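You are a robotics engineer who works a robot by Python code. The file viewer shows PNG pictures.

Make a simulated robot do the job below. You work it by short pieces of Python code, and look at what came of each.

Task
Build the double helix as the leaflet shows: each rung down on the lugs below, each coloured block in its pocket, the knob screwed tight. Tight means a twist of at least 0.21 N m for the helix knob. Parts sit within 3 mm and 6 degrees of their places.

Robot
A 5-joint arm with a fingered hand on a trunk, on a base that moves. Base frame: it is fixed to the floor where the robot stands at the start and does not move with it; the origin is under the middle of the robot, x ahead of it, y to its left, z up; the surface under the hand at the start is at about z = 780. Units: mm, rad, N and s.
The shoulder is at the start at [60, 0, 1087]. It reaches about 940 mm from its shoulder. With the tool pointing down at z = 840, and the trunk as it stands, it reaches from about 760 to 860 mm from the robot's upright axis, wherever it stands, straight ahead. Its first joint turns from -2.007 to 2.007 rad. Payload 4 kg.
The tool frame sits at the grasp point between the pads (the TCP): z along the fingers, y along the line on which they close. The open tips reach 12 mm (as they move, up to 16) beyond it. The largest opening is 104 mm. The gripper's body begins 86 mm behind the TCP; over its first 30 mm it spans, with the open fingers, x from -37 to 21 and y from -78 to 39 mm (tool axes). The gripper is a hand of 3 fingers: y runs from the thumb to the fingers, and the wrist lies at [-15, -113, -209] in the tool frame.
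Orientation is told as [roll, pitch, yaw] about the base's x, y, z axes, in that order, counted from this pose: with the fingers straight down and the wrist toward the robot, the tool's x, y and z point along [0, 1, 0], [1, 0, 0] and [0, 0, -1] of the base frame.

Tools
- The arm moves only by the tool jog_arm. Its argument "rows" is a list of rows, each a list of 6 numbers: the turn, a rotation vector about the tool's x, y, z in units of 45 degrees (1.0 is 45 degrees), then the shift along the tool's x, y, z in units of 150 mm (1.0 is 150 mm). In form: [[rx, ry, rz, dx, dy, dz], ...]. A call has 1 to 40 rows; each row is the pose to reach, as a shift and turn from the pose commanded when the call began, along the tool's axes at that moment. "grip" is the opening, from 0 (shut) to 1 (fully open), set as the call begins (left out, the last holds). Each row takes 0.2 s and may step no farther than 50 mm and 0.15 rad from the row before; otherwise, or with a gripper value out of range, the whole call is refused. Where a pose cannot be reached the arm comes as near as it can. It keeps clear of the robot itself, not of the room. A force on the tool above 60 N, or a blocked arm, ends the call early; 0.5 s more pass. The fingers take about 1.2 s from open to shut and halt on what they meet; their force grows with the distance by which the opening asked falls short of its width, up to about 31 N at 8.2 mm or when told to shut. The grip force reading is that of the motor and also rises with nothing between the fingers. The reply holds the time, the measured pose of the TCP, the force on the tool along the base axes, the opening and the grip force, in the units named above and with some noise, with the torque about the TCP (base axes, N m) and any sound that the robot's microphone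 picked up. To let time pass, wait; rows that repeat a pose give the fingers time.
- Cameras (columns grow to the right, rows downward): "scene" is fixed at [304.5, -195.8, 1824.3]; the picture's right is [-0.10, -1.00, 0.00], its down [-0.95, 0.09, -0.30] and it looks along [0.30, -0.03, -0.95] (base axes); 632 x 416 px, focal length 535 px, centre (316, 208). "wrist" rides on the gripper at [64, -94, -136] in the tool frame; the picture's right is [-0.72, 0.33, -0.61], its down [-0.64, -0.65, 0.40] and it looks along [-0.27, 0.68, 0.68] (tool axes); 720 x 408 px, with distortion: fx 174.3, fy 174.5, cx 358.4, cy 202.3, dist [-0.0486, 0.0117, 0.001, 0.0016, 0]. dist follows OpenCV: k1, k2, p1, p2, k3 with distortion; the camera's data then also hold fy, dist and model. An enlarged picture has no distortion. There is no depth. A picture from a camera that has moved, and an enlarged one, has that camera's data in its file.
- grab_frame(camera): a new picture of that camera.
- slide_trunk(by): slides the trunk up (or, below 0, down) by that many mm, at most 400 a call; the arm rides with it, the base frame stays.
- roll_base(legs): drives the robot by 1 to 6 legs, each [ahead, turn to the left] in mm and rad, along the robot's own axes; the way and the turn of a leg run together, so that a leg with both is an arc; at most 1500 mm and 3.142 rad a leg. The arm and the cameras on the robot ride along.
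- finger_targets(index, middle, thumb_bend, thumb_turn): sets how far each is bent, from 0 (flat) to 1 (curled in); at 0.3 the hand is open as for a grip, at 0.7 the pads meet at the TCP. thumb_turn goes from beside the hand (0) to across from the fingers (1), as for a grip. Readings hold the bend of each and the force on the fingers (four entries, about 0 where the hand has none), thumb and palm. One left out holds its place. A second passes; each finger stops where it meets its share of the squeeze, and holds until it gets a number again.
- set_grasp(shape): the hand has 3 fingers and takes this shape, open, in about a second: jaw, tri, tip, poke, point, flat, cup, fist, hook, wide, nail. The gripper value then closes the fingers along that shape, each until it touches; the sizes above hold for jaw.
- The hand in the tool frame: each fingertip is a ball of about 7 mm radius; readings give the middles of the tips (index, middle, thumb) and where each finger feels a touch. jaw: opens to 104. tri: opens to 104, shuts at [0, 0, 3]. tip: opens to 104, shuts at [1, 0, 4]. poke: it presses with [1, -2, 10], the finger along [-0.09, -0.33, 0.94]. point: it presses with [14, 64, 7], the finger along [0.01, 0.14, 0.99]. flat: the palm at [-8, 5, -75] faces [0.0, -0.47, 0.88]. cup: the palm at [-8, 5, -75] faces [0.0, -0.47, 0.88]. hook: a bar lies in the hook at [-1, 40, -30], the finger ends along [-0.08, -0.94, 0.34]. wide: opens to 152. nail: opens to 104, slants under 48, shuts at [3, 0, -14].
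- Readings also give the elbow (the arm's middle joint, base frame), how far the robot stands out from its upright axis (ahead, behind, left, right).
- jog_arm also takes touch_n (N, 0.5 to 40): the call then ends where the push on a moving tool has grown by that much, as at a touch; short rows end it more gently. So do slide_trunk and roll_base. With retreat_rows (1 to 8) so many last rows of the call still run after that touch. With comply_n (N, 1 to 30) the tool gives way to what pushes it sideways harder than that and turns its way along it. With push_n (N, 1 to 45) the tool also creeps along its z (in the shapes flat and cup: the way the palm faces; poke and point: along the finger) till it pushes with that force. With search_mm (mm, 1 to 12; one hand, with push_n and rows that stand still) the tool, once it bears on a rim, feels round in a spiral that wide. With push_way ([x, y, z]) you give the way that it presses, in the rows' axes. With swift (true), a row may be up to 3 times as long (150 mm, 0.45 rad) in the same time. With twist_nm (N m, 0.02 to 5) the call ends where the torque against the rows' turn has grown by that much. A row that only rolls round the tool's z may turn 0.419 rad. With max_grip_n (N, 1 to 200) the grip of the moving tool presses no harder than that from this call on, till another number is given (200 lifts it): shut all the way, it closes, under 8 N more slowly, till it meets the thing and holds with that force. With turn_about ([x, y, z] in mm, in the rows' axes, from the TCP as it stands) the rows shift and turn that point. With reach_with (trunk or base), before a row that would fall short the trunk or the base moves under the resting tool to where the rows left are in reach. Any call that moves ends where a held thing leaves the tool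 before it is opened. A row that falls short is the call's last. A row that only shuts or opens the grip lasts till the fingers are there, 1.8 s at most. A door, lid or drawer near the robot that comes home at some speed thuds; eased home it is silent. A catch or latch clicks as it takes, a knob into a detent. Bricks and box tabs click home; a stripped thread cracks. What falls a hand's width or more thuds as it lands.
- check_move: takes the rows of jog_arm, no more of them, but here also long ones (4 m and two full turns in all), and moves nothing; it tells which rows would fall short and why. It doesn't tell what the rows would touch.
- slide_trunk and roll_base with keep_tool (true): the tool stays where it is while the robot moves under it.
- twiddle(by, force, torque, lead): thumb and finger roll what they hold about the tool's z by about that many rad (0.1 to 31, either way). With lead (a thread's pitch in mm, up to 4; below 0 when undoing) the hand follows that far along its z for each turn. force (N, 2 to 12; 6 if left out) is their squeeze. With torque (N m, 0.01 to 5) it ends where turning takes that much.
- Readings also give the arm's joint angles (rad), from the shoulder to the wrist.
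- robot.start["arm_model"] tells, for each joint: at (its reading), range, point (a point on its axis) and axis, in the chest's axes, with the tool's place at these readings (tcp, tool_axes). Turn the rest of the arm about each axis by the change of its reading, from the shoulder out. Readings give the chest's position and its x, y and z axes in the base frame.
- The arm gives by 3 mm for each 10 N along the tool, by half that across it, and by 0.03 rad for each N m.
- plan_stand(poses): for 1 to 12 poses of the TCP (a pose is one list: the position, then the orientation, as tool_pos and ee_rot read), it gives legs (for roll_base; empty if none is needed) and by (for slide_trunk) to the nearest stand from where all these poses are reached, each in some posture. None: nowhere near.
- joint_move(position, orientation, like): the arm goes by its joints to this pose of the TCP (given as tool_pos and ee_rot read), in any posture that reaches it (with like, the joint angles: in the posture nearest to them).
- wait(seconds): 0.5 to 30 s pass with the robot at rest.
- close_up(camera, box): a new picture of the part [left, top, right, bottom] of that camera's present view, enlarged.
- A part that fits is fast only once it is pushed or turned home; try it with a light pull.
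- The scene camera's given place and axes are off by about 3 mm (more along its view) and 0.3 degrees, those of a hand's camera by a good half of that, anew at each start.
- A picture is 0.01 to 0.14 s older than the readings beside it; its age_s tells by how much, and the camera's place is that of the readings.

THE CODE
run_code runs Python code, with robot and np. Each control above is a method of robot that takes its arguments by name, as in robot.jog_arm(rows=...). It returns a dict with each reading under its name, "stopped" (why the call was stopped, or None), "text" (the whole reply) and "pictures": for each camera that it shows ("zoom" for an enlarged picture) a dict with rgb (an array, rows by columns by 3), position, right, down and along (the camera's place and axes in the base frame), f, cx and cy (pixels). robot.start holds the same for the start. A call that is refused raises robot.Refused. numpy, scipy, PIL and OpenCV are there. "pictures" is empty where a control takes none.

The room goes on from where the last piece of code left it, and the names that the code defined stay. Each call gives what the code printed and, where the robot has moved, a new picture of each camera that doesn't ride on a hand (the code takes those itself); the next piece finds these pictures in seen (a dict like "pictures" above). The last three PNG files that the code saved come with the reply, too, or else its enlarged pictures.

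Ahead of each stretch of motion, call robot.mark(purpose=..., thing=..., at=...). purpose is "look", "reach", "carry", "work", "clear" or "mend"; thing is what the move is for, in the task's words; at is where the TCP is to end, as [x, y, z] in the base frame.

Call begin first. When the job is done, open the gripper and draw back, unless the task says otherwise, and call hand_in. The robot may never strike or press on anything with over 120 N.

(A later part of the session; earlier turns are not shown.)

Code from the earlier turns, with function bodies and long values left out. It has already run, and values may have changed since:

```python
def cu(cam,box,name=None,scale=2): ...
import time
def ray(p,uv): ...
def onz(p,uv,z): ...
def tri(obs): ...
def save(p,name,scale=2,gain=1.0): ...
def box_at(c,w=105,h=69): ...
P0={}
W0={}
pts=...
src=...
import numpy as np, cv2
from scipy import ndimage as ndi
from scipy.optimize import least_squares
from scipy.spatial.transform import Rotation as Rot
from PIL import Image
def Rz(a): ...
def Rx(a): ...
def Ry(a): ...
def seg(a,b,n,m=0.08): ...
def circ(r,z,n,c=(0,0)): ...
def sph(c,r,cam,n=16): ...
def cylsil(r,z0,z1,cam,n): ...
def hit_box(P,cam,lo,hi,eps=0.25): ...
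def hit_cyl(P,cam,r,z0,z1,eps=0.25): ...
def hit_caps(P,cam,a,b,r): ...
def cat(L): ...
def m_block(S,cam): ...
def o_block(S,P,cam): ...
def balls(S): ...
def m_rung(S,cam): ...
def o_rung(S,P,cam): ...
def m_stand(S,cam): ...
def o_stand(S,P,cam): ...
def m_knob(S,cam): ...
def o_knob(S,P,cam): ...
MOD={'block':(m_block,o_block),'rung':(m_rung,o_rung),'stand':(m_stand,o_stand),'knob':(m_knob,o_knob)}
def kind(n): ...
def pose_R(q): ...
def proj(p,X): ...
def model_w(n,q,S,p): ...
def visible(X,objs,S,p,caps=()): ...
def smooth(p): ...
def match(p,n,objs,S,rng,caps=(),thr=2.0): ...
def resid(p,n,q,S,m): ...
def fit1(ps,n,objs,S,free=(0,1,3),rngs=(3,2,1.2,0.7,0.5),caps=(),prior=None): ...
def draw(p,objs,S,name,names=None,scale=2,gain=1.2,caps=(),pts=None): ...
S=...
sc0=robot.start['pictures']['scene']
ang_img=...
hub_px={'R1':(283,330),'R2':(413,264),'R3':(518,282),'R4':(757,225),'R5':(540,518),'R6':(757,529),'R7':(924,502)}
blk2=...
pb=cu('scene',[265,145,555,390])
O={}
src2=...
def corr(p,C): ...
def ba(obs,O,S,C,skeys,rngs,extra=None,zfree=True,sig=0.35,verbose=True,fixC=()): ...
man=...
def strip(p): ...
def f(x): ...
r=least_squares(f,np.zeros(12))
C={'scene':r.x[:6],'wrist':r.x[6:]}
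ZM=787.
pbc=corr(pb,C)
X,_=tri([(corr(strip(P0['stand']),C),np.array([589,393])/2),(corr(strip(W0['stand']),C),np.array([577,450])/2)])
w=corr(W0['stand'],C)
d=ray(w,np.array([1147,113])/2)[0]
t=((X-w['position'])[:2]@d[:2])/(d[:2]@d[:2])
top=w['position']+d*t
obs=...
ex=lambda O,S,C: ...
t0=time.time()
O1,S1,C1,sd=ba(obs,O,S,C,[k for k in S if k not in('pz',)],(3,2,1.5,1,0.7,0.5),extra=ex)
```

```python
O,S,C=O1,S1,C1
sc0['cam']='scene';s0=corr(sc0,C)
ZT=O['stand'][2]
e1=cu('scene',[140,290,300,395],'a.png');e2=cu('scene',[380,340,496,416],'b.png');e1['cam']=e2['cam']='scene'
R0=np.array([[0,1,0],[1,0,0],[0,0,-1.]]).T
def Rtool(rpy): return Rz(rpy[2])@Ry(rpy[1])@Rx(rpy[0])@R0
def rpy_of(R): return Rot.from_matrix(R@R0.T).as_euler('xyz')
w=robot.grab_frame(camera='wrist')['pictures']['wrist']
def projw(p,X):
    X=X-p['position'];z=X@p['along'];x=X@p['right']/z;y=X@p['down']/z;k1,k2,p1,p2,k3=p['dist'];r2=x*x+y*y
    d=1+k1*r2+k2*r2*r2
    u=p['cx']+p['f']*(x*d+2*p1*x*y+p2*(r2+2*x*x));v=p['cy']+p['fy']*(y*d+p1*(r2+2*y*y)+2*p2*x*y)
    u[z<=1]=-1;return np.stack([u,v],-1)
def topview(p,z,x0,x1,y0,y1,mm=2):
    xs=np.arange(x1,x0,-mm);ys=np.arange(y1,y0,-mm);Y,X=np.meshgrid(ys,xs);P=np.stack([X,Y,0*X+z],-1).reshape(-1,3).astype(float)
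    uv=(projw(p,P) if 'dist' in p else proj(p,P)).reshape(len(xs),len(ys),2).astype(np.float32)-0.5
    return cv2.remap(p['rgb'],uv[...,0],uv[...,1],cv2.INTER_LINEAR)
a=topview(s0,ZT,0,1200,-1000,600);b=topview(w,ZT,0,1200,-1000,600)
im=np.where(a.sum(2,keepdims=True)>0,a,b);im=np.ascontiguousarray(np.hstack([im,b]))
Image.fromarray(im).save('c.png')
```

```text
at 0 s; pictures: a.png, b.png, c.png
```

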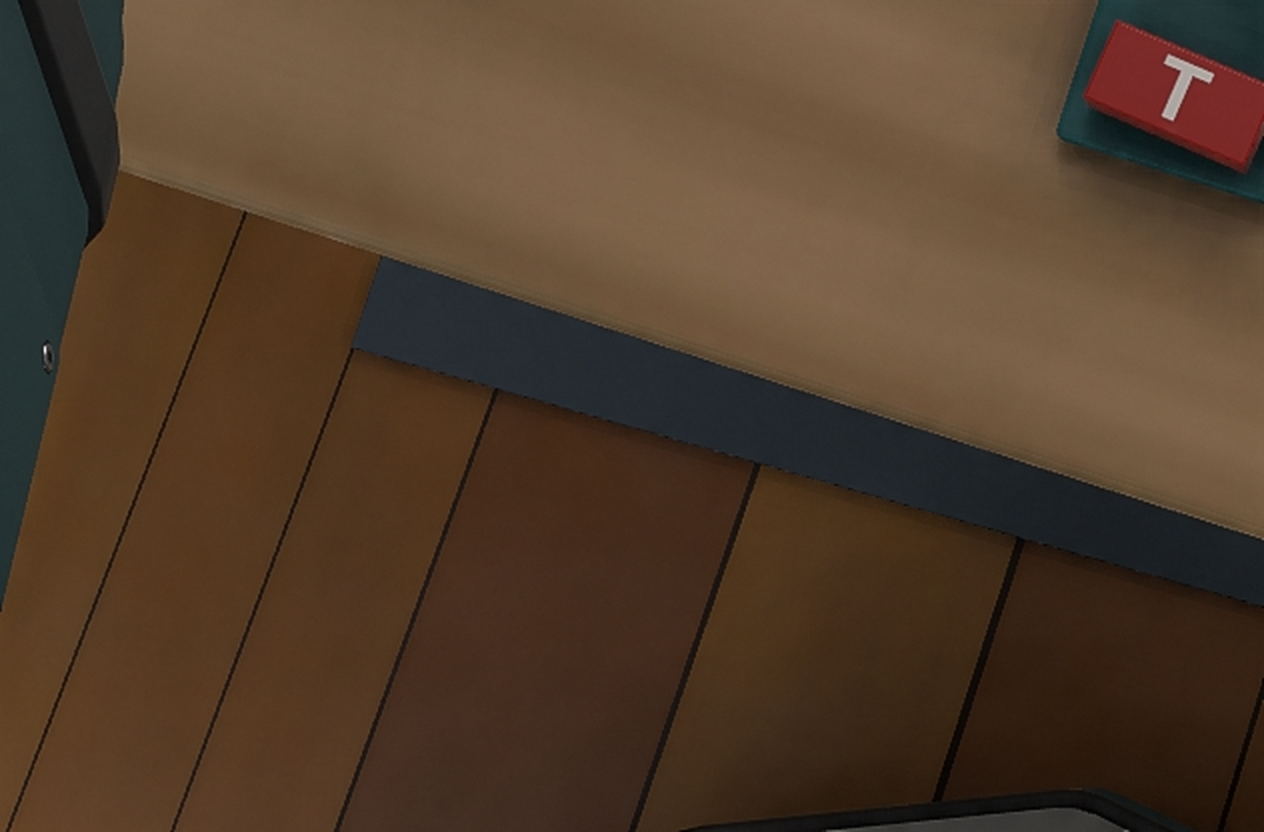

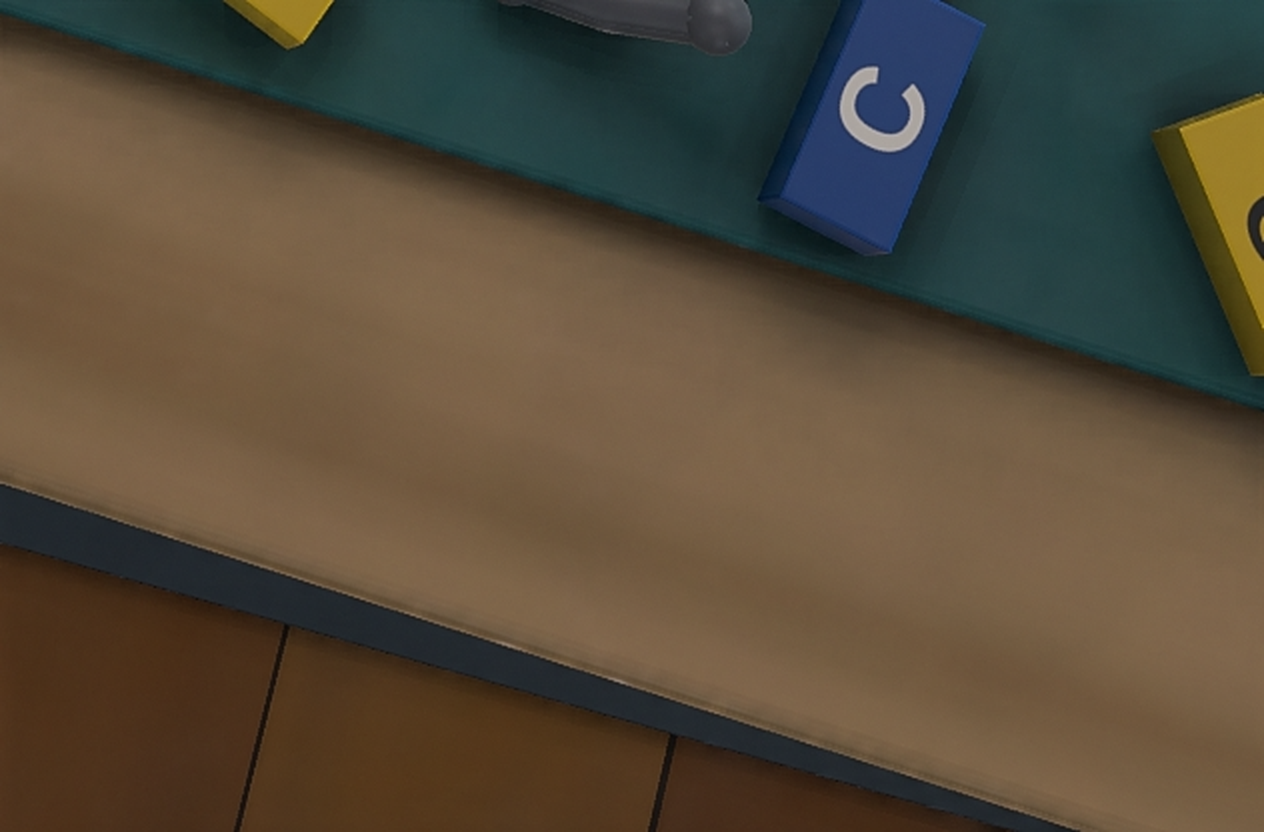

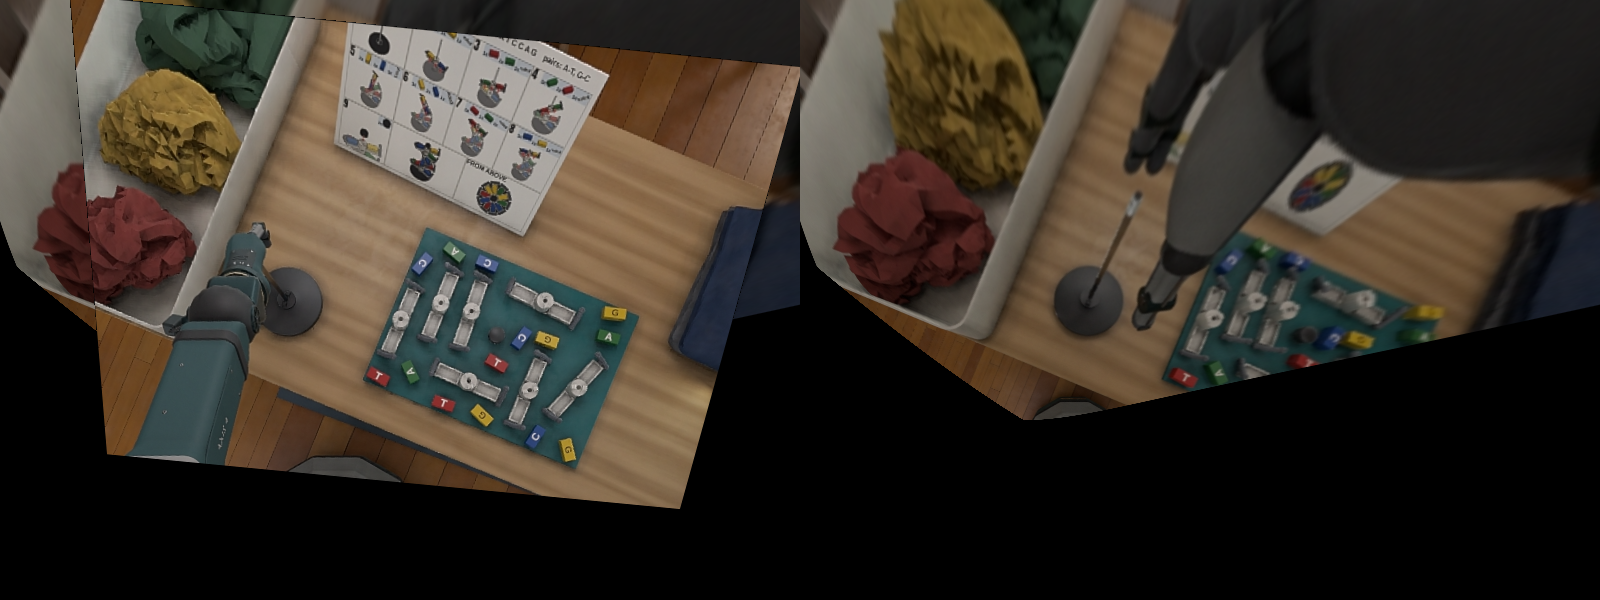

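```python
A=onz(corr(e1,C),np.array([125,172])/2,ZT)[0];B=onz(corr(e2,C),np.array([1075,828])/2,ZT)[0]
eu=(B-A)[:2];eu/=np.linalg.norm(eu);ev=np.array([-eu[1],eu[0]]);AN=np.arctan2(ev[1],ev[0]);D0=A[:2]@ev
print(A,B,eu,ev,np.degrees(AN),D0)
def uv_(X): X=np.asarray(X,float)[...,:2];return np.stack([X@eu,X@ev-D0],-1)
def xy_(u): u=np.asarray(u,float);return u[...,0:1]*eu+(u[...,1:2]+D0)*ev
def wrap(a,p=360): return (a+p/2)%p-p/2
for n in O: print(n,uv_(O[n]),round(wrap(np.degrees(O[n][3]-AN)+90,180),1))
ps=corr(P0['stand'],C);l=onz(ps,np.array([[607,329],[567,445]])/2,O['stand'][2]+S['ch']+3.5);d=l[0]-l[1];LUG=np.arctan2(d[1],d[0]);print('lugs',l,np.degrees(LUG),np.degrees(LUG-AN))
print('leaflet',uv_(onz(s0,[[233,94],[416,156]],ZT)),'basket',uv_(onz(s0,[[85,278],[195,30]],ZT)),'towels',uv_(onz(s0,[[577,240],[598,112]],ZT)))
for g in(0,30,50,60,70,80,-30,-50,-60,-70,-80):
    r=robot.plan_stand(poses=[[596,24,850,0,0,AN+np.radians(g)]]);print(g,r['text'])
```

```text
[454.17 102.61 783.14] [ 210.02 -481.72  783.14] [-0.39 -0.92] [ 0.92 -0.39] -22.676744437748933 379.50151275473974
R1 [-29.16 210.38] 89.5
R2 [ 30.7  269.36] -89.0
R3 [ 91.94 277.51] -86.2
R4 [215.9  350.98] -3.8
R5 [139.17 150.16] -1.0
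R6 [255.41 179.37] 89.8
R7 [340.84 220.57] 69.9
C1 [-32.76 330.18] 72.0
A1 [ 16.36 374.92] -17.3
C2 [ 84.58 379.15] -1.6
G1 [353.4 386. ] 15.5
A2 [360.01 337.71] 7.2
C3 [203.32 270.36] 76.4
G2 [250.99 286.31] 3.0
T1 [177.3  205.76] -7.1
A3 [ 26.97 124.61] -41.6
T2 [-27.72  92.2 ] -5.9
T3 [111.19  92.54] 2.6
G3 [189.97 100.03] -20.6
C4 [302.94 101.74] 79.9
G4 [371.91 102.33] -54.2
knob [156.15 257.81] 17.1
stand [-252.09  161.47] -67.3
lugs [[606.47  19.95 807.18]
 [586.66  27.27 807.18]] -20.294015959343877 2.382728478405056
leaflet [[-287.93  487.93]
 [ 130.88  463.08]] basket [[-427.88   19.5 ]
 [-426.93  617.18]] towels [[482.96 381.1 ]
 [481.87 678.88]]
0 legs: [[0.0, -1.571], [-225.0, 0.0], [0.0, 1.571]]
by: 0.0
30 legs: [[0.0, 0.785], [-106.1, 0.0], [0.0, -0.785]]
by: 0.0
50 legs: [[0.0, -1.25], [237.2, 0.0], [0.0, 1.25]]
by: 0.0
60 legs: [[0.0, -1.107], [335.4, 0.0], [0.0, 1.107]]
by: 0.0
70 legs: None
by: None
80 legs: None
by: None
-30 legs: None
by: None
-50 legs: None
by: None
-60 legs: None
by: None
-70 legs: None
by: None
-80 legs: None
by: None
at 0 s; pictures: scene
```

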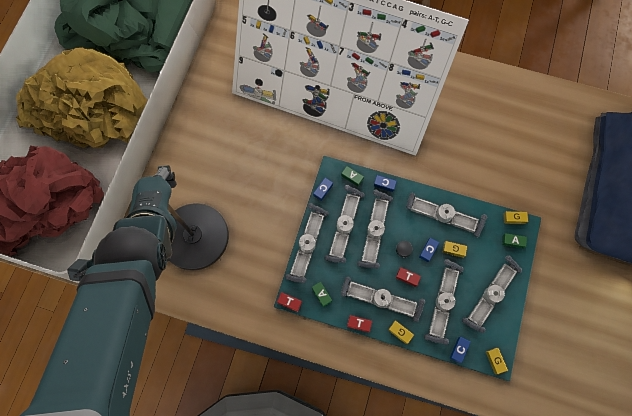

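```python
def legs_end(legs,p=(0,0,0)):
    x,y,h=p
    for a,t in legs:
        if abs(t)<1e-9: x+=a*np.cos(h);y+=a*np.sin(h)
        else: R=a/t;x+=R*(np.sin(h+t)-np.sin(h));y-=R*(np.cos(h+t)-np.cos(h))
        h+=t
    return np.array([x,y,h])
for (u,v,g) in [(0,600,0),(0,680,0),(0,720,0),(0,760,0),(0,820,0),(0,900,0),(0,1000,0),(200,650,-15),(200,720,-15),(200,800,-15),(-252,161,64),(-252,161,68),(-252,161,72),(-252,161,76)]:
    X=xy_([u,v]);r=robot.plan_stand(poses=[[X[0],X[1],850,0,0,AN+np.radians(g)]])
    if r.get('legs') is not None:
        e=legs_end(r['legs']);print(u,v,g,uv_(e),np.degrees(e[2]),r['by'])
    else: print(u,v,g,None)
```

```text
0 600 0 [  51.66 -114.08] 0.0 0.0
0 680 0 [  51.66 -114.08] 0.0 0.0
0 720 0 None
0 760 0 None
0 820 0 None
0 900 0 None
0 1000 0 None
200 650 -15 [  51.66 -114.08] 0.0 0.0
200 720 -15 None
200 800 -15 None
-252 161 64 None
-252 161 68 None
-252 161 72 None
-252 161 76 None
at 0 s; pictures: scene
```

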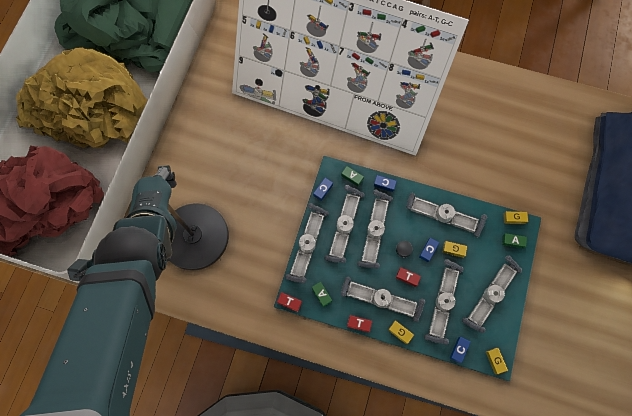

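```python
import itertools,random,math
WT=np.array([-15.1,-113.5,-209.2]);AT=np.array([0,0.6019,0.7986])
VB=-335.
U={n:uv_(O[n]) for n in O};ANG={n:wrap(np.degrees(O[n][3]-AN)+90,180) for n in O}
A0=np.degrees(LUG-AN)
COL=[('C','G'),('T','A'),('A','T'),('G','C'),('G','C'),('T','A'),('C','G')]  # at A0+36k, and opposite
def shoulder(P,g,a,b=0.):
    """P (u,v); g,a arrays in deg -> shoulder u, azimuth, wrist distance"""
    g=np.radians(g);a=np.radians(a)
    def rot(t):
        x,y,z=t[1],t[0]*np.cos(a)+t[2]*np.sin(a),t[0]*np.sin(a)-t[2]*np.cos(a)
        return x*np.cos(g)-y*np.sin(g),x*np.sin(g)+y*np.cos(g)
    wx,wy=rot(WT-[0,0,4]);ax,ay=rot(AT);ph=np.arctan2(ay,ax)
    s=(P[1]+wx-VB)/np.maximum(np.cos(ph),1e-3)
    return P[0]-wy+s*np.sin(ph),np.degrees(ph),s
def pen(u,ph,s): return np.where((s>665)|(abs(ph)>70),1e5,0)+np.maximum(0,u-600)*1.5+np.maximum(0,-450-u)*2+np.where(ph<-19,80+2*(-19-ph),0)+np.maximum(0,s-630)*2
dirv=lambda a:np.array([np.cos(np.radians(a)),np.sin(np.radians(a))])
from functools import lru_cache
AL=np.arange(-36,36.1,2.)
LIM={1:(-3,-4),2:(-3,-4),3:(-3,-4),4:(-4,-4),5:(-5,2),6:(-22,9),7:(-30,15)}
def pack(L):
    a=np.concatenate(L,1);a=a[:,a[2]<5e4];return a if a.shape[1] else None
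@lru_cache(None)
def t_block(b,tgt,side):
    """tgt: level number (stand) or rung name (mat); side 0/1 pocket"""
    if isinstance(tgt,int): at=A0+36*(tgt-1)+180*side;c=U['stand']
    else: at=ANG[tgt]+180*side;c=U[tgt]
    P=c+41.7*dirv(at);L=[]
    for g1 in ANG[b]+np.array([-180,0,180]):
        for g2 in wrap(at,180)+np.array([-180,0,180]):
            if abs(g1)>115 or abs(g2)>115: continue
            u1,p1,s1=shoulder(U[b],g1+0*AL,AL);u2,p2,s2=shoulder(P,g2+0*AL,AL)
            cst=pen(u1,p1,s1)+pen(u2,p2,s2)+0.2*AL**2
            if isinstance(tgt,int):
                s=np.sign(dirv(at)@dirv(g2))   # +1: rod on the hand's +x side
                cst=cst+np.where(AL>=LIM[tgt][0] if s>0 else AL<=LIM[tgt][1],0,1e5)
            L.append(np.stack([u1,u2,cst+mv(u2-u1),AL,g1+0*AL,g2+0*AL,p1,p2]))
    return pack(L) if L else None
def mv(d): d=abs(d);return np.where(d<18,d,d+90)
@lru_cache(None)
def t_rung(r,k,flip,filled):
    """flip: 0 -> the rung's side 0 goes to side 0"""
    d=wrap(A0+36*(k-1)+180*flip-ANG[r]);L=[]
    if abs(d)>120: return None
    for a in((30,-30) if k<=5 else (30,15,0,-15)):
        g=np.arange(-100,100.1,3.);u1,p1,s1=shoulder(U[r],g,a+0*g);u2,p2,s2=shoulder(U['stand'],g+d,a+0*g)
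        off=abs(wrap(g-ANG[r],180));cst=pen(u1,p1,s1)+pen(u2,p2,s2)+(150 if a==-30 else 0)
        if filled or a==-30: cst=cst+np.where(off>(20 if a<0 else 34),1e5,0)
        L.append(np.stack([u1,u2,cst+mv(u2-u1),a+0*g,g,g+d,p1,p2]))
    return pack(L)
# which neighbours block the fingertips at a block
def dist2(n,P):
    Q=np.atleast_2d(P-U[n])@np.stack([dirv(ANG[n]),dirv(ANG[n]+90)],1);Q=abs(Q)
    bx=lambda l,w,c=0:np.linalg.norm(np.maximum(np.stack([abs(Q[:,0]-c)-l,Q[:,1]-w],1),0),axis=1)
    if n=='knob': return np.linalg.norm(Q,axis=1)-15.5
    if n[0]=='R': return np.minimum(np.minimum(bx(66,13.5),np.linalg.norm(Q,axis=1)-16),bx(0.7,15.5,73.4)-5.8)
    return bx(21,10)
BL=[n for n in O if kind(n)=='block'];RG=[n for n in O if kind(n)=='rung'];OBST={}
for b in BL:
    P=np.array([U[b]+s*21*dirv(ANG[b]+90) for s in(1,-1)])
    d={n:round(dist2(n,P).min()-7,1) for n in O if n not in(b,'stand')};OBST[b]={n for n in d if d[n]<3}
    print(b,{n:float(x) for n,x in d.items() if x<12})
def evaluate(pl,full=False):
    seq=[];gone=set();extra=0
    for k in range(1,8):
        r,fl,bs,pre,first=pl['r'][k-1],pl['fl'][k-1],pl['b'][k-1],pl['pre'][k-1],pl['first'][k-1]
        order=(first,1-first);items=[('b',s,True) for s in order if pre[s]]+[('r',0,0)]+[('b',s,False) for s in order if not pre[s]]
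        for t,s,p in items:
            if t=='r': T=t_rung(r,k,fl,any(pre));nm=(k,r,fl);gone.add(r);extra+=60*(pre[0]!=pre[1])
            else:
                b=bs[s];T=t_block(b,r,(s+fl)%2) if p else t_block(b,k,s);nm=(k,b,s,'mat' if p else 'stand');extra+=3000*len(OBST[b]-gone);gone.add(b)
            if T is None: extra+=5000;continue
            seq.append((nm,T))
    c=np.zeros(1);u=np.zeros(1);bp=[]
    for nm,T in seq:
        M=c[:,None]+mv(u[:,None]-T[0][None]);bp.append(M.argmin(0));c=M.min(0)+T[2];u=T[1]
    if not full: return c.min()+extra
    j=c.argmin();out=[]
    for (nm,T),b in zip(seq[::-1],bp[::-1]): out.append((nm,T[:,j]));j=b[j]
    return c.min()+extra,out[::-1]
import copy
def anneal(seed,N=9000,pl=None,T0=900):
    rnd=random.Random(seed)
    if pl is None:
        pool={c:[b for b in BL if b[0]==c] for c in'ATGC'}
        for v in pool.values(): rnd.shuffle(v)
        pl=dict(r=rnd.sample(RG,7),fl=[rnd.randint(0,1) for _ in range(7)],b=[[pool[c].pop() for c in cc] for cc in COL],pre=[[0,0] for _ in range(7)],first=[0]*7)
    e=evaluate(pl);best=(e,pl)
    for i in range(N):
        T=T0*(20/T0)**(i/N);q=dict(r=pl['r'][:],fl=pl['fl'][:],b=[x[:] for x in pl['b']],pre=[x[:] for x in pl['pre']],first=pl['first'][:])
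        for _ in range(rnd.choice([1,1,2,3])):
            m=rnd.random();k=rnd.randrange(7);k2=rnd.randrange(7);s=rnd.randint(0,1)
            if m<.25:
                q['r'][k],q['r'][k2]=q['r'][k2],q['r'][k]
                for j in(k,k2): q['fl'][j]=int(abs(wrap(A0+36*j-ANG[q['r'][j]]))>90)
            elif m<.32: q['fl'][k]^=1
            elif m<.68:
                c=COL[k][s];k2=rnd.choice([j for j in range(7) if c in COL[j]]);s2=COL[k2].index(c);q['b'][k][s],q['b'][k2][s2]=q['b'][k2][s2],q['b'][k][s]
            elif m<.86: q['pre'][k][s]^=1
            else: q['first'][k]^=1
        e2=evaluate(q)
        if e2<e or rnd.random()<math.exp((e-e2)/T): pl,e=q,e2
        if e<best[0]: best=(e,pl)
    return best
def show(pl):
    e,out=evaluate(pl,True);u=0;tot=0
    for nm,T in out: print(nm,'u %.0f -> %.0f  a %.0f  g %.0f -> %.0f  az %.0f -> %.0f'%(T[0],T[1],*T[3:8]));tot+=abs(T[0]-u)+abs(T[1]-T[0]);u=T[1]
    print(e,tot)
t0=time.time();res=[]
while time.time()-t0<50: res.append(anneal(len(res)))
res.sort(key=lambda x:x[0]);print([round(r[0]) for r in res]);show(res[0][1])
```

```text
C1 {}
A1 {'R2': -0.5}
C2 {'R3': -5.9}
G1 {'A2': 11.0}
A2 {'R7': 11.0, 'G1': 10.5}
C3 {'R6': 7.5, 'G2': 4.9, 'knob': 9.5}
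G2 {'R6': -0.9}
T1 {}
A3 {'R5': 11.2}
T2 {'R1': 10.4}
T3 {}
G3 {'R5': 7.0}
C4 {'R6': -1.2}
G4 {}
[18457, 18645, 18667, 18667, 18667, 18667, 18749, 18749, 18749, 18829, 19007, 19141, 19661, 19843, 20141, 20141, 20833, 20931, 20931, 21505, 22005, 22005, 22005, 22005, 23589, 24890]
(1, 'R3', 0) u -418 -> 318  a 30  g -76 -> 13  az -42 -> 46
(1, 'C2', 0, 'stand') u 322 -> 3  a 14  g -2 -> 2  az 16 -> 20
(1, 'G3', 1, 'stand') u -10 -> -308  a -4  g -21 -> 2  az -26 -> -3
(2, 'R2', 1) u 374 -> -453  a 30  g -7 -> -60  az 27 -> -26
(2, 'A3', 1, 'stand') u -449 -> 35  a -4  g -42 -> 38  az -47 -> 33
(2, 'T3', 0, 'stand') u 168 -> 258  a 2  g 3 -> 38  az 5 -> 41
(3, 'A2', 0, 'mat') u 265 -> 40  a -12  g 7 -> -1  az -8 -> -16
(3, 'T1', 1, 'mat') u 42 -> 30  a -6  g -7 -> -1  az -15 -> -9
(3, 'R5', 0) u -253 -> 114  a -30  g -4 -> 71  az -38 -> 38
(4, 'G1', 0, 'mat') u 102 -> 773  a -30  g 15 -> 70  az -18 -> 36
(4, 'C3', 1, 'mat') u 659 -> 625  a -36  g 76 -> 70  az 38 -> 32
(4, 'R7', 0) u -171 -> -258  a 30  g -79 -> -38  az -45 -> -5
(5, 'C1', 1, 'mat') u 393 -> 573  a -36  g 72 -> 89  az 34 -> 52
(5, 'R1', 0) u -236 -> 108  a 30  g -58 -> -1  az -24 -> 32
(5, 'G4', 0, 'stand') u -152 -> -578  a 2  g -54 -> -34  az -52 -> -31
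(6, 'R6', 0) u -331 -> 231  a 30  g -85 -> 8  az -51 -> 41
(6, 'T2', 0, 'stand') u 30 -> -157  a 8  g -6 -> 2  az 5 -> 13
(6, 'A1', 1, 'stand') u -151 -> -149  a 2  g -17 -> 2  az -15 -> 5
(7, 'R4', 1) u 284 -> 291  a 30  g -31 -> 11  az 3 -> 45
(7, 'G2', 1, 'stand') u 299 -> 214  a 0  g 3 -> 38  az 3 -> 38
(7, 'C4', 0, 'stand') u 670 -> -301  a -36  g 80 -> 38  az 42 -> 0
18457.11572820607 12451.331630320836
at 0 s; pictures: none, as the robot has not moved
```

```python
UG=np.arange(-560,761,20.);NG=len(UG)
MV=mv(UG[:,None]-UG[None])
def pen(u,ph,s): return np.where((s>668)|(s<275)|(abs(ph)>70),1e5,0)+np.maximum(0,u-600)*1.5+np.maximum(0,-450-u)*2+np.where(ph<-20,60+6*(-20-ph),0)+np.maximum(0,s-630)*2
AF=np.arange(-42,42.1,1.)
def alpha_on_grid(P,g):
    u,ph,s=shoulder(P,g+0*AF,AF);ok=abs(ph)<75
    if ok.sum()<2: return None
    u,ph,s,a=u[ok],ph[ok],s[ok],AF[ok]
    A=np.interp(UG,u,a,left=np.nan,right=np.nan);PH=np.interp(UG,u,ph);c=pen(UG,PH,np.interp(UG,u,s))+0.08*A**2+np.maximum(0,abs(A)-32)*12
    return np.nan_to_num(A),PH,np.nan_to_num(c,nan=1e5)
EPS=dict(max=14,k=1.0)
def merge(best,c,info):
    if best is None: return [c,info]
    m=c<best[0];best[0]=np.where(m,c,best[0]);best[1]=np.where(m[None],info,best[1]);return best
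@lru_cache(None)
def t_block(b,tgt,side):
    if isinstance(tgt,int): at=A0+36*(tgt-1)+180*side;c=U['stand']
    else: at=ANG[tgt]+180*side;c=U[tgt]
    P=c+41.7*dirv(at);best=None
    for g1 in ANG[b]+np.array([-180,0,180]):
        for g2 in wrap(at,180)+np.array([-180,0,180]):
            if abs(g1)>115 or abs(g2)>115: continue
            r1=alpha_on_grid(U[b],g1);r2=alpha_on_grid(P,g2)
            if r1 is None or r2 is None: continue
            c2=r2[2]
            if isinstance(tgt,int):
                s=np.sign(dirv(at)@dirv(g2));c2=c2+np.where(r2[0]>=LIM[tgt][0] if s>0 else r2[0]<=LIM[tgt][1],0,1e5)
            e=abs(r1[0][:,None]-r2[0][None]);cst=r1[2][:,None]+c2[None]+MV+np.where(e>EPS['max'],1e5,EPS['k']*e**2)
            Z=np.zeros((NG,NG));best=merge(best,cst,np.stack([Z+r1[0][:,None],Z+r2[0][None],Z+g1,Z+g2,Z+r1[1][:,None],Z+r2[1][None]]))
    return best if best is not None and best[0].min()<5e4 else None
@lru_cache(None)
def t_rung(r,k,flip,filled):
    d=wrap(A0+36*(k-1)+180*flip-ANG[r])
    if abs(d)>125: return None
    cst=np.full((NG,NG),1e5);info=np.zeros((6,NG,NG))
    for a in((30,-30) if k<=5 else (30,15,0,-15)):
      for dd in(0,-1.5,1.5):
        g=np.arange(-110,110.1,1.);u1,p1,s1=shoulder(U[r],g,a+0*g);u2,p2,s2=shoulder(U['stand'],g+d+dd,a+0*g)
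        off=abs(wrap(g-ANG[r],180));c=pen(u1,p1,s1)+pen(u2,p2,s2)+(150 if a==-30 else 0)+abs(dd)*5
        if filled or a==-30: c=c+np.where(off>(20 if a<0 else 34),1e5,0)
        i=np.round((u1-UG[0])/20).astype(int);j=np.round((u2-UG[0])/20).astype(int)
        for n in np.where((c<5e4)&(i>=0)&(i<NG)&(j>=0)&(j<NG))[0]:
            cc=c[n]+MV[i[n],j[n]]
            if cc<cst[i[n],j[n]]: cst[i[n],j[n]]=cc;info[:,i[n],j[n]]=[a,a,g[n],g[n]+d,p1[n],p2[n]]
    return [cst,info] if cst.min()<5e4 else None
START=dict(u=0,skip=set())
def evaluate(pl,full=False):
    seq=[];gone=set();extra=0
    for k in range(1,8):
        r,fl,bs,pre,first=pl['r'][k-1],pl['fl'][k-1],pl['b'][k-1],pl['pre'][k-1],pl['first'][k-1]
        order=(first,1-first);items=[('b',s,True) for s in order if pre[s]]+[('r',0,0)]+[('b',s,False) for s in order if not pre[s]]
        for t,s,p in items:
            if t=='r': T=t_rung(r,k,fl,any(pre));nm=(k,r,fl);gone.add(r);extra+=60*(pre[0]!=pre[1])
            else:
                b=bs[s];T=t_block(b,r,(s+fl)%2) if p else t_block(b,k,s);nm=(k,b,s,'mat' if p else 'stand');extra+=3000*len(OBST[b]-gone);gone.add(b)
            if nm[1] in START['skip']: continue
            if T is None: extra+=5000;continue
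            seq.append((nm,T))
    c=np.where(abs(UG-START['u'])<=10,0,1e5);bp=[]
    for nm,T in seq:
        M=c[:,None]+MV;M2=M.min(0)[:,None]+T[0];c=M2.min(0)
        if full: bp.append((M.argmin(0),M2.argmin(0)))
    c=c+mv(np.maximum(0,abs(UG-60)-60))
    if not full: return c.min()+extra
    j=c.argmin();out=[]
    for (nm,T),(b1,b2) in zip(seq[::-1],bp[::-1]): i=b2[j];out.append((nm,np.r_[UG[i],UG[j],T[1][:,i,j]]));j=b1[i]
    return c.min()+extra,out[::-1]
def show(pl):
    e,out=evaluate(pl,True);u=START['u'];tot=0;n=0
    for nm,T in out: print(nm,'u %.0f -> %.0f  a %.0f -> %.0f  g %.0f -> %.0f  az %.0f -> %.0f'%tuple(T));tot+=abs(T[0]-u)+abs(T[1]-T[0]);n+=int(T[0]!=u)+int(T[1]!=T[0]);u=T[1]
    print(e,tot,n)
t0=time.time();res=[]
while time.time()-t0<60: res.append(anneal(len(res),N=12000))
res.sort(key=lambda x:x[0]);print([round(r[0]) for r in res]);show(res[0][1]);plA=res[0][1]
```

```text
[16958, 16958, 16958, 16958, 17417, 17417, 17417, 17417, 17553, 17650, 17650, 18571, 18571, 20313]
(1, 'C1', 0, 'mat') u 440 -> -40  a -32 -> -19  g 72 -> -1  az 37 -> -24
(1, 'G3', 1, 'mat') u 60 -> 60  a 1 -> -4  g -21 -> -1  az -19 -> -6
(1, 'R5', 0) u 540 -> 240  a 30 -> 30  g 3 -> 6  az 37 -> 41
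(2, 'R2', 1) u 440 -> -380  a 30 -> 30  g -2 -> -55  az 32 -> -20
(2, 'A3', 1, 'stand') u -380 -> 20  a -1 -> -5  g -42 -> 38  az -43 -> 32
(2, 'T3', 0, 'stand') u 160 -> 160  a 1 -> -3  g 3 -> 38  az 4 -> 35
(3, 'T1', 1, 'mat') u 160 -> 160  a 3 -> 1  g -7 -> -4  az -4 -> -3
(3, 'A2', 0, 'mat') u 160 -> 20  a -19 -> -12  g 7 -> -4  az -16 -> -19
(3, 'R4', 0) u -200 -> 240  a -30 -> -30  g 3 -> 81  az -31 -> 46
(4, 'G1', 0, 'mat') u 240 -> 740  a -20 -> -33  g 15 -> 70  az -8 -> 34
(4, 'C3', 1, 'mat') u 660 -> 660  a -36 -> -32  g 76 -> 70  az 38 -> 34
(4, 'R7', 0) u -140 -> -220  a 30 -> 30  g -77 -> -36  az -43 -> -1
(5, 'G4', 0, 'mat') u 260 -> -340  a 32 -> 40  g -54 -> -90  az -19 -> -50
(5, 'R6', 0) u -340 -> -180  a 30 -> 30  g -85 -> -28  az -51 -> 5
(5, 'C4', 1, 'stand') u -380 -> -180  a 39 -> 30  g -100 -> -34  az -60 -> 0
(6, 'R3', 1) u -340 -> 360  a 30 -> 30  g -72 -> 17  az -38 -> 49
(6, 'T2', 0, 'stand') u 20 -> -160  a 7 -> 8  g -6 -> 2  az 3 -> 13
(6, 'A1', 1, 'stand') u -160 -> -160  a 2 -> 1  g -17 -> 2  az -15 -> 4
(7, 'R1', 1) u 320 -> -400  a 0 -> 0  g 32 -> -19  az 32 -> -19
(7, 'G2', 1, 'stand') u 20 -> 20  a -19 -> -11  g 3 -> 38  az -20 -> 24
(7, 'C2', 0, 'stand') u 20 -> 20  a -3 -> -5  g -2 -> 38  az -6 -> 32
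16958.251949120942 10260.0 28
at 0 s; pictures: none, as the robot has not moved
```

```python
t_rung0=t_rung
def mk(turn):
    @lru_cache(None)
    def tr(r,k,flip,filled):
        base=t_rung0(r,k,flip,filled)
        if turn is None: return base
        d=wrap(A0+36*(k-1)+180*flip-ANG[r]);g=np.arange(-110,110.1,1.);a=30
        u1,p1,s1=shoulder(U[r],g,a+0*g);u2,p2,s2=shoulder(U['stand'],g,a+0*g);ok1=abs(p1)<70;ok2=abs(p2)<70
        G1=np.interp(UG,u1[ok1],g[ok1]);G2=np.interp(UG,u2[ok2],g[ok2])
        c1=pen(UG,G1+33.6,np.interp(UG,u1[ok1],s1[ok1]));c2=pen(UG,G2+33.6,np.interp(UG,u2[ok2],s2[ok2]))
        if filled: c1=c1+np.where(abs(wrap(G1-ANG[r],180))>34,1e5,0)
        rest=abs(wrap(d-(G2[None]-G1[:,None])));Z=np.zeros((NG,NG))
        cst=c1[:,None]+c2[None]+MV+turn+2*rest+np.where(rest>150,1e5,0)
        info=np.stack([Z+30,rest,Z+G1[:,None],Z+G2[None],Z+G1[:,None]+33.6,Z+G2[None]+33.6])
        return merge([base[0].copy(),base[1].copy()] if base else None,cst,info)
    return tr
for turn,eps in((250,dict(max=14,k=1.0)),(None,dict(max=60,k=0.1)),(250,dict(max=60,k=0.1))):
    EPS.update(eps);t_block.cache_clear();t_rung=mk(turn)
    res=sorted([anneal(i,N=10000) for i in range(5)],key=lambda x:x[0]);print(turn,eps,[round(r[0]) for r in res]);show(res[0][1])
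t_rung=t_rung0;EPS.update(max=14,k=1.0);t_block.cache_clear()
```

```text
250 {'max': 14, 'k': 1.0} [10844, 11711, 12051, 12053, 12276]
(1, 'R6', 1) u 0 -> 0  a 30 -> 39  g -64 -> -10  az -30 -> 23
(1, 'G3', 1, 'stand') u 0 -> -340  a -3 -> -7  g -21 -> 2  az -25 -> -6
(1, 'C4', 0, 'stand') u -340 -> 220  a 42 -> 32  g -100 -> 2  az -59 -> 38
(2, 'R2', 1) u 220 -> 220  a 30 -> 79  g -20 -> 7  az 14 -> 41
(2, 'T3', 0, 'stand') u 220 -> 220  a 7 -> 0  g 3 -> 38  az 11 -> 39
(2, 'A2', 1, 'stand') u 220 -> 20  a -15 -> -5  g 7 -> 38  az -12 -> 32
(3, 'T1', 1, 'mat') u 20 -> 20  a -8 -> -7  g -7 -> -4  az -17 -> -13
(3, 'A1', 0, 'mat') u 20 -> 400  a 12 -> 10  g -17 -> -4  az -2 -> 10
(3, 'R4', 0) u 400 -> 400  a 30 -> 40  g -22 -> 17  az 12 -> 50
(4, 'C1', 1, 'mat') u 400 -> -80  a -35 -> -22  g 72 -> -1  az 34 -> -27
(4, 'G4', 0, 'mat') u -80 -> 180  a 5 -> 6  g -54 -> -1  az -48 -> 7
(4, 'R5', 1) u 180 -> 180  a 30 -> 106  g -33 -> 4  az 0 -> 38
(5, 'G1', 0, 'mat') u 180 -> 700  a -24 -> -36  g 15 -> 70  az -13 -> 32
(5, 'C3', 1, 'mat') u 700 -> 700  a -33 -> -29  g 76 -> 70  az 41 -> 37
(5, 'R7', 0) u -120 -> -120  a 30 -> 23  g -76 -> -23  az -43 -> 11
(6, 'R3', 1) u -120 -> -120  a 30 -> 55  g -56 -> -23  az -22 -> 11
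(6, 'T2', 0, 'stand') u -120 -> -160  a -6 -> 8  g -6 -> 2  az -13 -> 13
(6, 'A3', 1, 'stand') u -160 -> 20  a 13 -> 15  g -42 -> 2  az -25 -> 22
(7, 'R1', 1) u 20 -> 20  a 30 -> 75  g -32 -> -9  az 1 -> 25
(7, 'C2', 0, 'stand') u 20 -> 20  a -3 -> -5  g -2 -> 38  az -6 -> 32
(7, 'G2', 1, 'stand') u 20 -> 20  a -19 -> -11  g 3 -> 38  az -20 -> 24
10844.463498628875 3780.0 10
None {'max': 60, 'k': 0.1} [13518, 13587, 13587, 14654, 15292]
(1, 'G3', 1, 'mat') u 80 -> 80  a 3 -> -2  g -21 -> -1  az -17 -> -4
(1, 'C1', 0, 'mat') u 400 -> 400  a -35 -> 18  g 72 -> -1  az 34 -> 21
(1, 'R5', 0) u 400 -> 80  a 30 -> 30  g -9 -> -6  az 25 -> 29
(2, 'R2', 1) u 440 -> -380  a 30 -> 30  g -2 -> -55  az 32 -> -20
(2, 'A3', 1, 'stand') u -100 -> -100  a 18 -> -13  g -42 -> 38  az -19 -> 21
(2, 'T2', 0, 'stand') u -100 -> 160  a -4 -> -3  g -6 -> 38  az -11 -> 35
(3, 'A2', 0, 'mat') u 160 -> 160  a -19 -> -4  g 7 -> -4  az -16 -> -9
(3, 'T3', 1, 'mat') u 160 -> 160  a 1 -> 1  g 3 -> -4  az 4 -> -3
(3, 'R4', 0) u -120 -> 340  a -30 -> -30  g 8 -> 86  az -26 -> 51
(4, 'G1', 0, 'mat') u 340 -> 660  a -13 -> -41  g 15 -> 70  az -1 -> 29
(4, 'C3', 1, 'mat') u 660 -> 660  a -36 -> -32  g 76 -> 70  az 38 -> 34
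(4, 'R7', 0) u -140 -> -220  a 30 -> 30  g -77 -> -36  az -43 -> -1
(5, 'G4', 0, 'mat') u -220 -> -340  a -0 -> 40  g -54 -> -90  az -55 -> -50
(5, 'R6', 0) u -340 -> -180  a 30 -> 30  g -85 -> -28  az -51 -> 5
(5, 'C4', 1, 'stand') u -360 -> -360  a 40 -> 11  g -100 -> -34  az -59 -> -20
(6, 'R3', 1) u -360 -> 340  a 30 -> 30  g -73 -> 16  az -39 -> 48
(6, 'T1', 0, 'stand') u 340 -> -160  a 17 -> 8  g -7 -> 2  az 14 -> 13
(6, 'A1', 1, 'stand') u -160 -> -160  a 2 -> 1  g -17 -> 2  az -15 -> 4
(7, 'R1', 1) u 320 -> -400  a 0 -> 0  g 32 -> -19  az 32 -> -19
(7, 'G2', 1, 'stand') u 20 -> 20  a -19 -> -11  g 3 -> 38  az -20 -> 24
(7, 'C2', 0, 'stand') u 20 -> 20  a -3 -> -5  g -2 -> 38  az -6 -> 32
13517.705849498281 7660.0 20
250 {'max': 60, 'k': 0.1} [8400, 8437, 8864, 9314, 9314]
(1, 'R6', 1) u 0 -> 0  a 30 -> 39  g -64 -> -10  az -30 -> 23
(1, 'G4', 1, 'stand') u 0 -> -340  a 9 -> -7  g -54 -> 2  az -43 -> -6
(1, 'C4', 0, 'stand') u -340 -> -80  a 42 -> 7  g -100 -> 2  az -59 -> 12
(2, 'R2', 1) u -80 -> -80  a 30 -> 81  g -47 -> -18  az -14 -> 15
(2, 'A3', 1, 'stand') u -80 -> -80  a 20 -> -12  g -42 -> 38  az -17 -> 23
(2, 'T3', 0, 'stand') u 180 -> 180  a 3 -> -2  g 3 -> 38  az 7 -> 36
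(3, 'T1', 1, 'mat') u 180 -> 180  a 4 -> 6  g -7 -> -1  az -2 -> 7
(3, 'A2', 0, 'mat') u 180 -> 180  a -18 -> -1  g 7 -> -1  az -15 -> -2
(3, 'R5', 0) u 180 -> 360  a 30 -> 28  g -33 -> 15  az 0 -> 48
(4, 'C1', 1, 'mat') u 360 -> 360  a -39 -> 13  g 72 -> -4  az 32 -> 13
(4, 'G2', 0, 'mat') u 360 -> 360  a 4 -> 8  g 3 -> -4  az 8 -> 7
(4, 'R4', 0) u 360 -> 360  a 30 -> 75  g -25 -> 15  az 9 -> 48
(5, 'G1', 0, 'mat') u 360 -> 660  a -12 -> -41  g 15 -> 70  az 0 -> 29
(5, 'C3', 1, 'mat') u 660 -> 660  a -36 -> -32  g 76 -> 70  az 38 -> 34
(5, 'R7', 0) u -160 -> -160  a 30 -> 25  g -78 -> -27  az -45 -> 6
(6, 'R1', 0) u -160 -> -160  a 30 -> 69  g -51 -> -27  az -17 -> 6
(6, 'T2', 0, 'stand') u -160 -> -160  a -9 -> 8  g -6 -> 2  az -18 -> 13
(6, 'A1', 1, 'stand') u -160 -> -160  a 2 -> 1  g -17 -> 2  az -15 -> 4
(7, 'R3', 1) u 60 -> 60  a 30 -> 90  g -40 -> -5  az -6 -> 29
(7, 'G3', 1, 'stand') u 60 -> 60  a 1 -> -8  g -21 -> 38  az -19 -> 28
(7, 'C2', 0, 'stand') u 60 -> 60  a -1 -> -3  g -2 -> 38  az -3 -> 35
8399.529064290648 2380.0 7
at 0 s; pictures: none, as the robot has not moved
```

```python
src3=r'''
from scipy.optimize import brentq
from scipy.interpolate import CubicSpline, PchipInterpolator
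ST={'r':robot.start,'n':0};LOG=[]
def upd(r,tag=''):
    if 'tool_pos' in r: ST['r']=r;ST['n']+=1;LOG.append((tag,{k:v for k,v in r.items() if k not in('pictures','text')}))
    return r
def cur(): r=ST['r'];return np.array(r['tool_pos'],float),Rtool(r['ee_rot'])
def sh_xy(base=None):
    if base is not None: return np.array(base[:2])+59.3*np.array([np.cos(base[2]),np.sin(base[2])])
    r=ST['r'];return (np.array(r['chest position'])+59.3*np.array(r['chest axes'][0]))[:2]
def Rgab(g,a,b=0): return Rtool([np.radians(a),np.radians(b),np.radians(g)+AN])
def gab(R): e=np.degrees(rpy_of(R));return np.array([wrap(e[2]-np.degrees(AN)),e[0],e[1]])
def azerr(P,R,pt,Sx):
    W=(P+R@(WT-pt))[:2]-Sx;a=(R@AT)[:2]
    return np.arctan2(W[0]*a[1]-W[1]*a[0],W@a)
def solve_g(P,a,b=0,pt=np.zeros(3),Sx=None):
    Sx=sh_xy() if Sx is None else Sx
    d=P[:2]-Sx;aa=Rgab(0,a,b)@AT;g=np.degrees(np.arctan2(d[1],d[0])-np.arctan2(aa[1],aa[0]))
    return brentq(lambda x:azerr(P,Rgab(x,a,b),pt,Sx),g-25,g+25)
def solve_a(P,g,b=0,pt=np.zeros(3),Sx=None):
    Sx=sh_xy() if Sx is None else Sx
    return brentq(lambda x:azerr(P,Rgab(g,x,b),pt,Sx),-60,60)
def pose_a(P,a,b=0,pt=np.zeros(3),Sx=None):
    P=np.array(P,float);R=Rgab(solve_g(P,a,b,pt,Sx),a,b);return P-R@pt,R
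def rows_of(poses,T0=None):
    p0,Rr=T0 or cur()
    return [list(map(float,np.r_[Rot.from_matrix(Rr.T@R).as_rotvec()/(np.pi/4),Rr.T@(p-p0)/150])) for p,R in poses]
def path(way,pt=np.zeros(3),vmax=46,wmax=0.135,rad=35,ease=(0.35,0.7),end=(0.6,0.3),T0=None):
    """way: list of (xyz of the tool point pt, alpha, beta); corners rounded; every row feasible for the 5-joint arm"""
    p0,Rr=T0 or cur();g=gab(Rr);Q=[np.r_[p0+Rr@pt,g[1],g[2]]]+[np.r_[w[0],w[1],w[2] if len(w)>2 else 0] for w in way];Q=np.array(Q,float)
    D=[Q[0]]
    for i in range(1,len(Q)):
        if i<len(Q)-1:
            l0=np.linalg.norm(Q[i,:3]-Q[i-1,:3]);l1=np.linalg.norm(Q[i+1,:3]-Q[i,:3]);r=rad[i-1] if np.ndim(rad) else rad
            A=Q[i]+(Q[i-1]-Q[i])*min(0.5,r/max(l0,1e-6));B=Q[i]+(Q[i+1]-Q[i])*min(0.5,r/max(l1,1e-6))
            D+=list(np.linspace(D[-1],A,14)[1:]);D+=[(1-t)**2*A+2*t*(1-t)*Q[i]+t*t*B for t in np.linspace(0,1,10)[1:]]
        else: D+=list(np.linspace(D[-1],Q[i],14)[1:])
    D=np.array(D);PS=[pose_a(d[:3],d[3],d[4],pt) for d in D]
    ds=[max(np.linalg.norm(b[0]-a[0])/vmax,Rot.from_matrix(a[1].T@b[1]).magnitude()/wmax,1e-7) for a,b in zip(PS[:-1],PS[1:])]
    s=np.r_[0,np.cumsum(ds)];L=s[-1]
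    st=list(ease)+list(end)
    while sum(st)<L: st.insert(len(ease),1.0)
    if L<0.6: st=[0.6,0.4] if L>0.08 else [1.0]
    t=np.cumsum(st)/sum(st)*L
    E=np.stack([np.interp(t,s,D[:,j]) for j in range(5)],1)
    return [pose_a(d[:3],d[3],d[4],pt) for d in E]
def brief(r):
    p,R=np.array(r['tool_pos']),Rtool(r['ee_rot'])
    return 't %.1f pos %s gab %s F %s T %s open %.1f grip %.1f stop %s'%(r['t'],p,gab(R).round(1),r['ft_force'],r['wrist_torque'],r['opening'],r['grip_force'],r['stopped'])
def go(poses,quiet=False,T0=None,**kw):
    r=upd(robot.jog_arm(rows=rows_of(poses,T0),**kw),'jog');p,R=cur()
    extra=[l for l in r['text'].split('\n') if not any(l.startswith(k+':') for k in robot.start) and l.strip()]
    if not quiet: print(len(poses),'rows',brief(r),'| err',p-poses[-1][0],np.degrees(Rot.from_matrix(R@poses[-1][1].T).as_rotvec()),extra)
    return r
def tips(): return np.array(ST['r']['fingertips'],float)
def shot(cam,X,half=None,zoom=6.):
    """enlargement centred on the point X (base frame)"""
    if cam=='scene':
        u=proj(corr(strip(sc0),C),X)[0];W,H=632,416
    else:
        p,R=cur();w=dict(WCAM);w['position']=p+R@WCAM['position']
        for k in('right','down','along'): w[k]=R@WCAM[k]
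        u=projw(w,np.atleast_2d(np.array(X,float)))[0];W,H=720,408
    bw,bh=W/zoom,H/zoom;x=np.clip(u[0]-bw/2,0,W-bw);y=np.clip(u[1]-bh/2,0,H-bh)
    q=cu(cam,[int(x),int(y),int(x+bw),int(y+bh)]);q['cam']=cam;q['view']='v%d'%ST['n'];q['T']=cur();q['tips']=tips()
    return q
'''
open('mot.py','w').write(src3);exec(src3)
p0,Rr=cur();w=robot.start['pictures']['wrist']
WCAM={k:w[k] for k in('f','fy','cx','cy','dist')};WCAM['position']=Rr.T@(w['position']-p0)
for k in('right','down','along'): WCAM[k]=Rr.T@w[k]
print(WCAM)
r=robot.grab_frame(camera='wrist');print(r.keys(),r['text'])
print('az err now',azerr(p0,Rr,np.zeros(3),sh_xy()))
Hv=O['R6'][:3]+[0,0,21+95]
ps=path([(p0+[0,-45,30],0,0),((p0+Hv)/2+[10,0,35],18,0),(Hv,30,0)],rad=[25,150])
print(len(ps),[p[0].round() for p in ps[:4]],gab(ps[-1][1]))
print(robot.check_move(rows=rows_of(ps))['text'])
```

```text
{'f': 174.3, 'fy': 174.5, 'cx': 358.4, 'cy': 202.3, 'dist': array([-0.05,  0.01,  0.  ,  0.  ,  0.  ]), 'position': array([  63.82,  -91.89, -135.69]), 'right': array([-0.72,  0.33, -0.61]), 'down': array([-0.64, -0.65,  0.41]), 'along': array([-0.27,  0.68,  0.68])}
dict_keys(['stopped', 'text', 'taken', 'pictures']) taken
az err now -0.001967069809583859
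16 [array([ 563.,    7., 1026.]), array([ 562.,  -20., 1040.]), array([ 554.,  -52., 1040.]), array([ 545.,  -79., 1032.])] [-65.99  30.     0.  ]
every row is in reach
fingertips at the last pose, as now bent (base frame): [[425.0, -509.0, 903.0], [411.0, -510.0, 894.0], [417.0, -392.0, 901.0]]
at 0 s; pictures: scene
```

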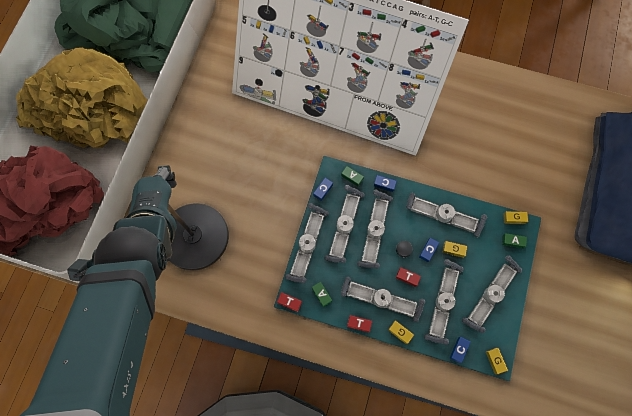

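```python
robot.mark(purpose='reach',thing='rung 1',at=list(map(float,O['R6'][:3]+[0,0,21])))
r=go(ps)
r=upd(robot.set_grasp(shape='tip'));print(r['text'])
p0,Rr=cur()
w=robot.grab_frame(camera='wrist')['pictures']['wrist'];save(w,'a.png',gain=1.5)
print(Rr.T@(w['position']-p0),[Rr.T@w[k] for k in('right','down','along')])
q=shot('scene',p0+Rr@[0,0,-40],zoom=3.5);draw(corr(q,C),O,S,'b.png',names=[],pts=p0+tips()@Rr.T,gain=1.6)
q=shot('wrist',p0+Rr@[0,0,-10],zoom=2.5);draw(corr(q,C),O,S,'c.png',pts=p0+tips()@Rr.T,gain=1.8);
```

```text
16 rows t 3.8 pos [ 417.4 -450.1  902.8] gab [-66.   29.7   0.3] F [-1.4, 0.6, 0.5] T [0.01, 0.0, -0.02] open 103.5 grip 0.1 stop None | err [0.2  1.03 0.31] [ 0.34  0.27 -0.03] ["joints allow a turn about the tool's z of: [0.0, 0.0]"]
t: 4.7
tool_pos: [416.9, -452.8, 903.7]
ee_rot: [0.519, 0.004, -1.548]
ft_force: [-1.1, -0.3, 0.6]
wrist_torque: [-0.03, -0.01, 0.01]
opening: 98.0
grip_force: 0.1
shape: tip
bend: [0.31, 0.92, 0.3, 0.97]
finger forces: [0.1, 0.0, 0.0, 0.0, 0.0, 0.0]
fingertips: [[-0.8, 58.3, 1.6], [-8.7, -2.6, -45.9], [0.1, -59.1, 2.4]]
joint angles: [0.963, 0.522, 0.0, 2.082, 0.0, -0.264, 0.763]
elbow: [176.6, -164.7, 1361.7]
trunk travel left (down, up): [-600.0, 390.0]
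robot x, y, heading: [1.5, -2.0, -0.0]
stands out: [429.0, 286.0, 326.0, 518.0]
chest position: [-1.0, 0.6, 1087.0]
chest axes: [[1.0, 0.0, 0.0], [0.0, 1.0, 0.0], [0.0, 0.0, 1.0]]
[  63.22  -95.4  -135.16] [array([-0.72,  0.33, -0.61]), array([-0.64, -0.65,  0.41]), array([-0.27,  0.68,  0.68])]
at 7 s; pictures: scene, a.png, b.png, c.png
```

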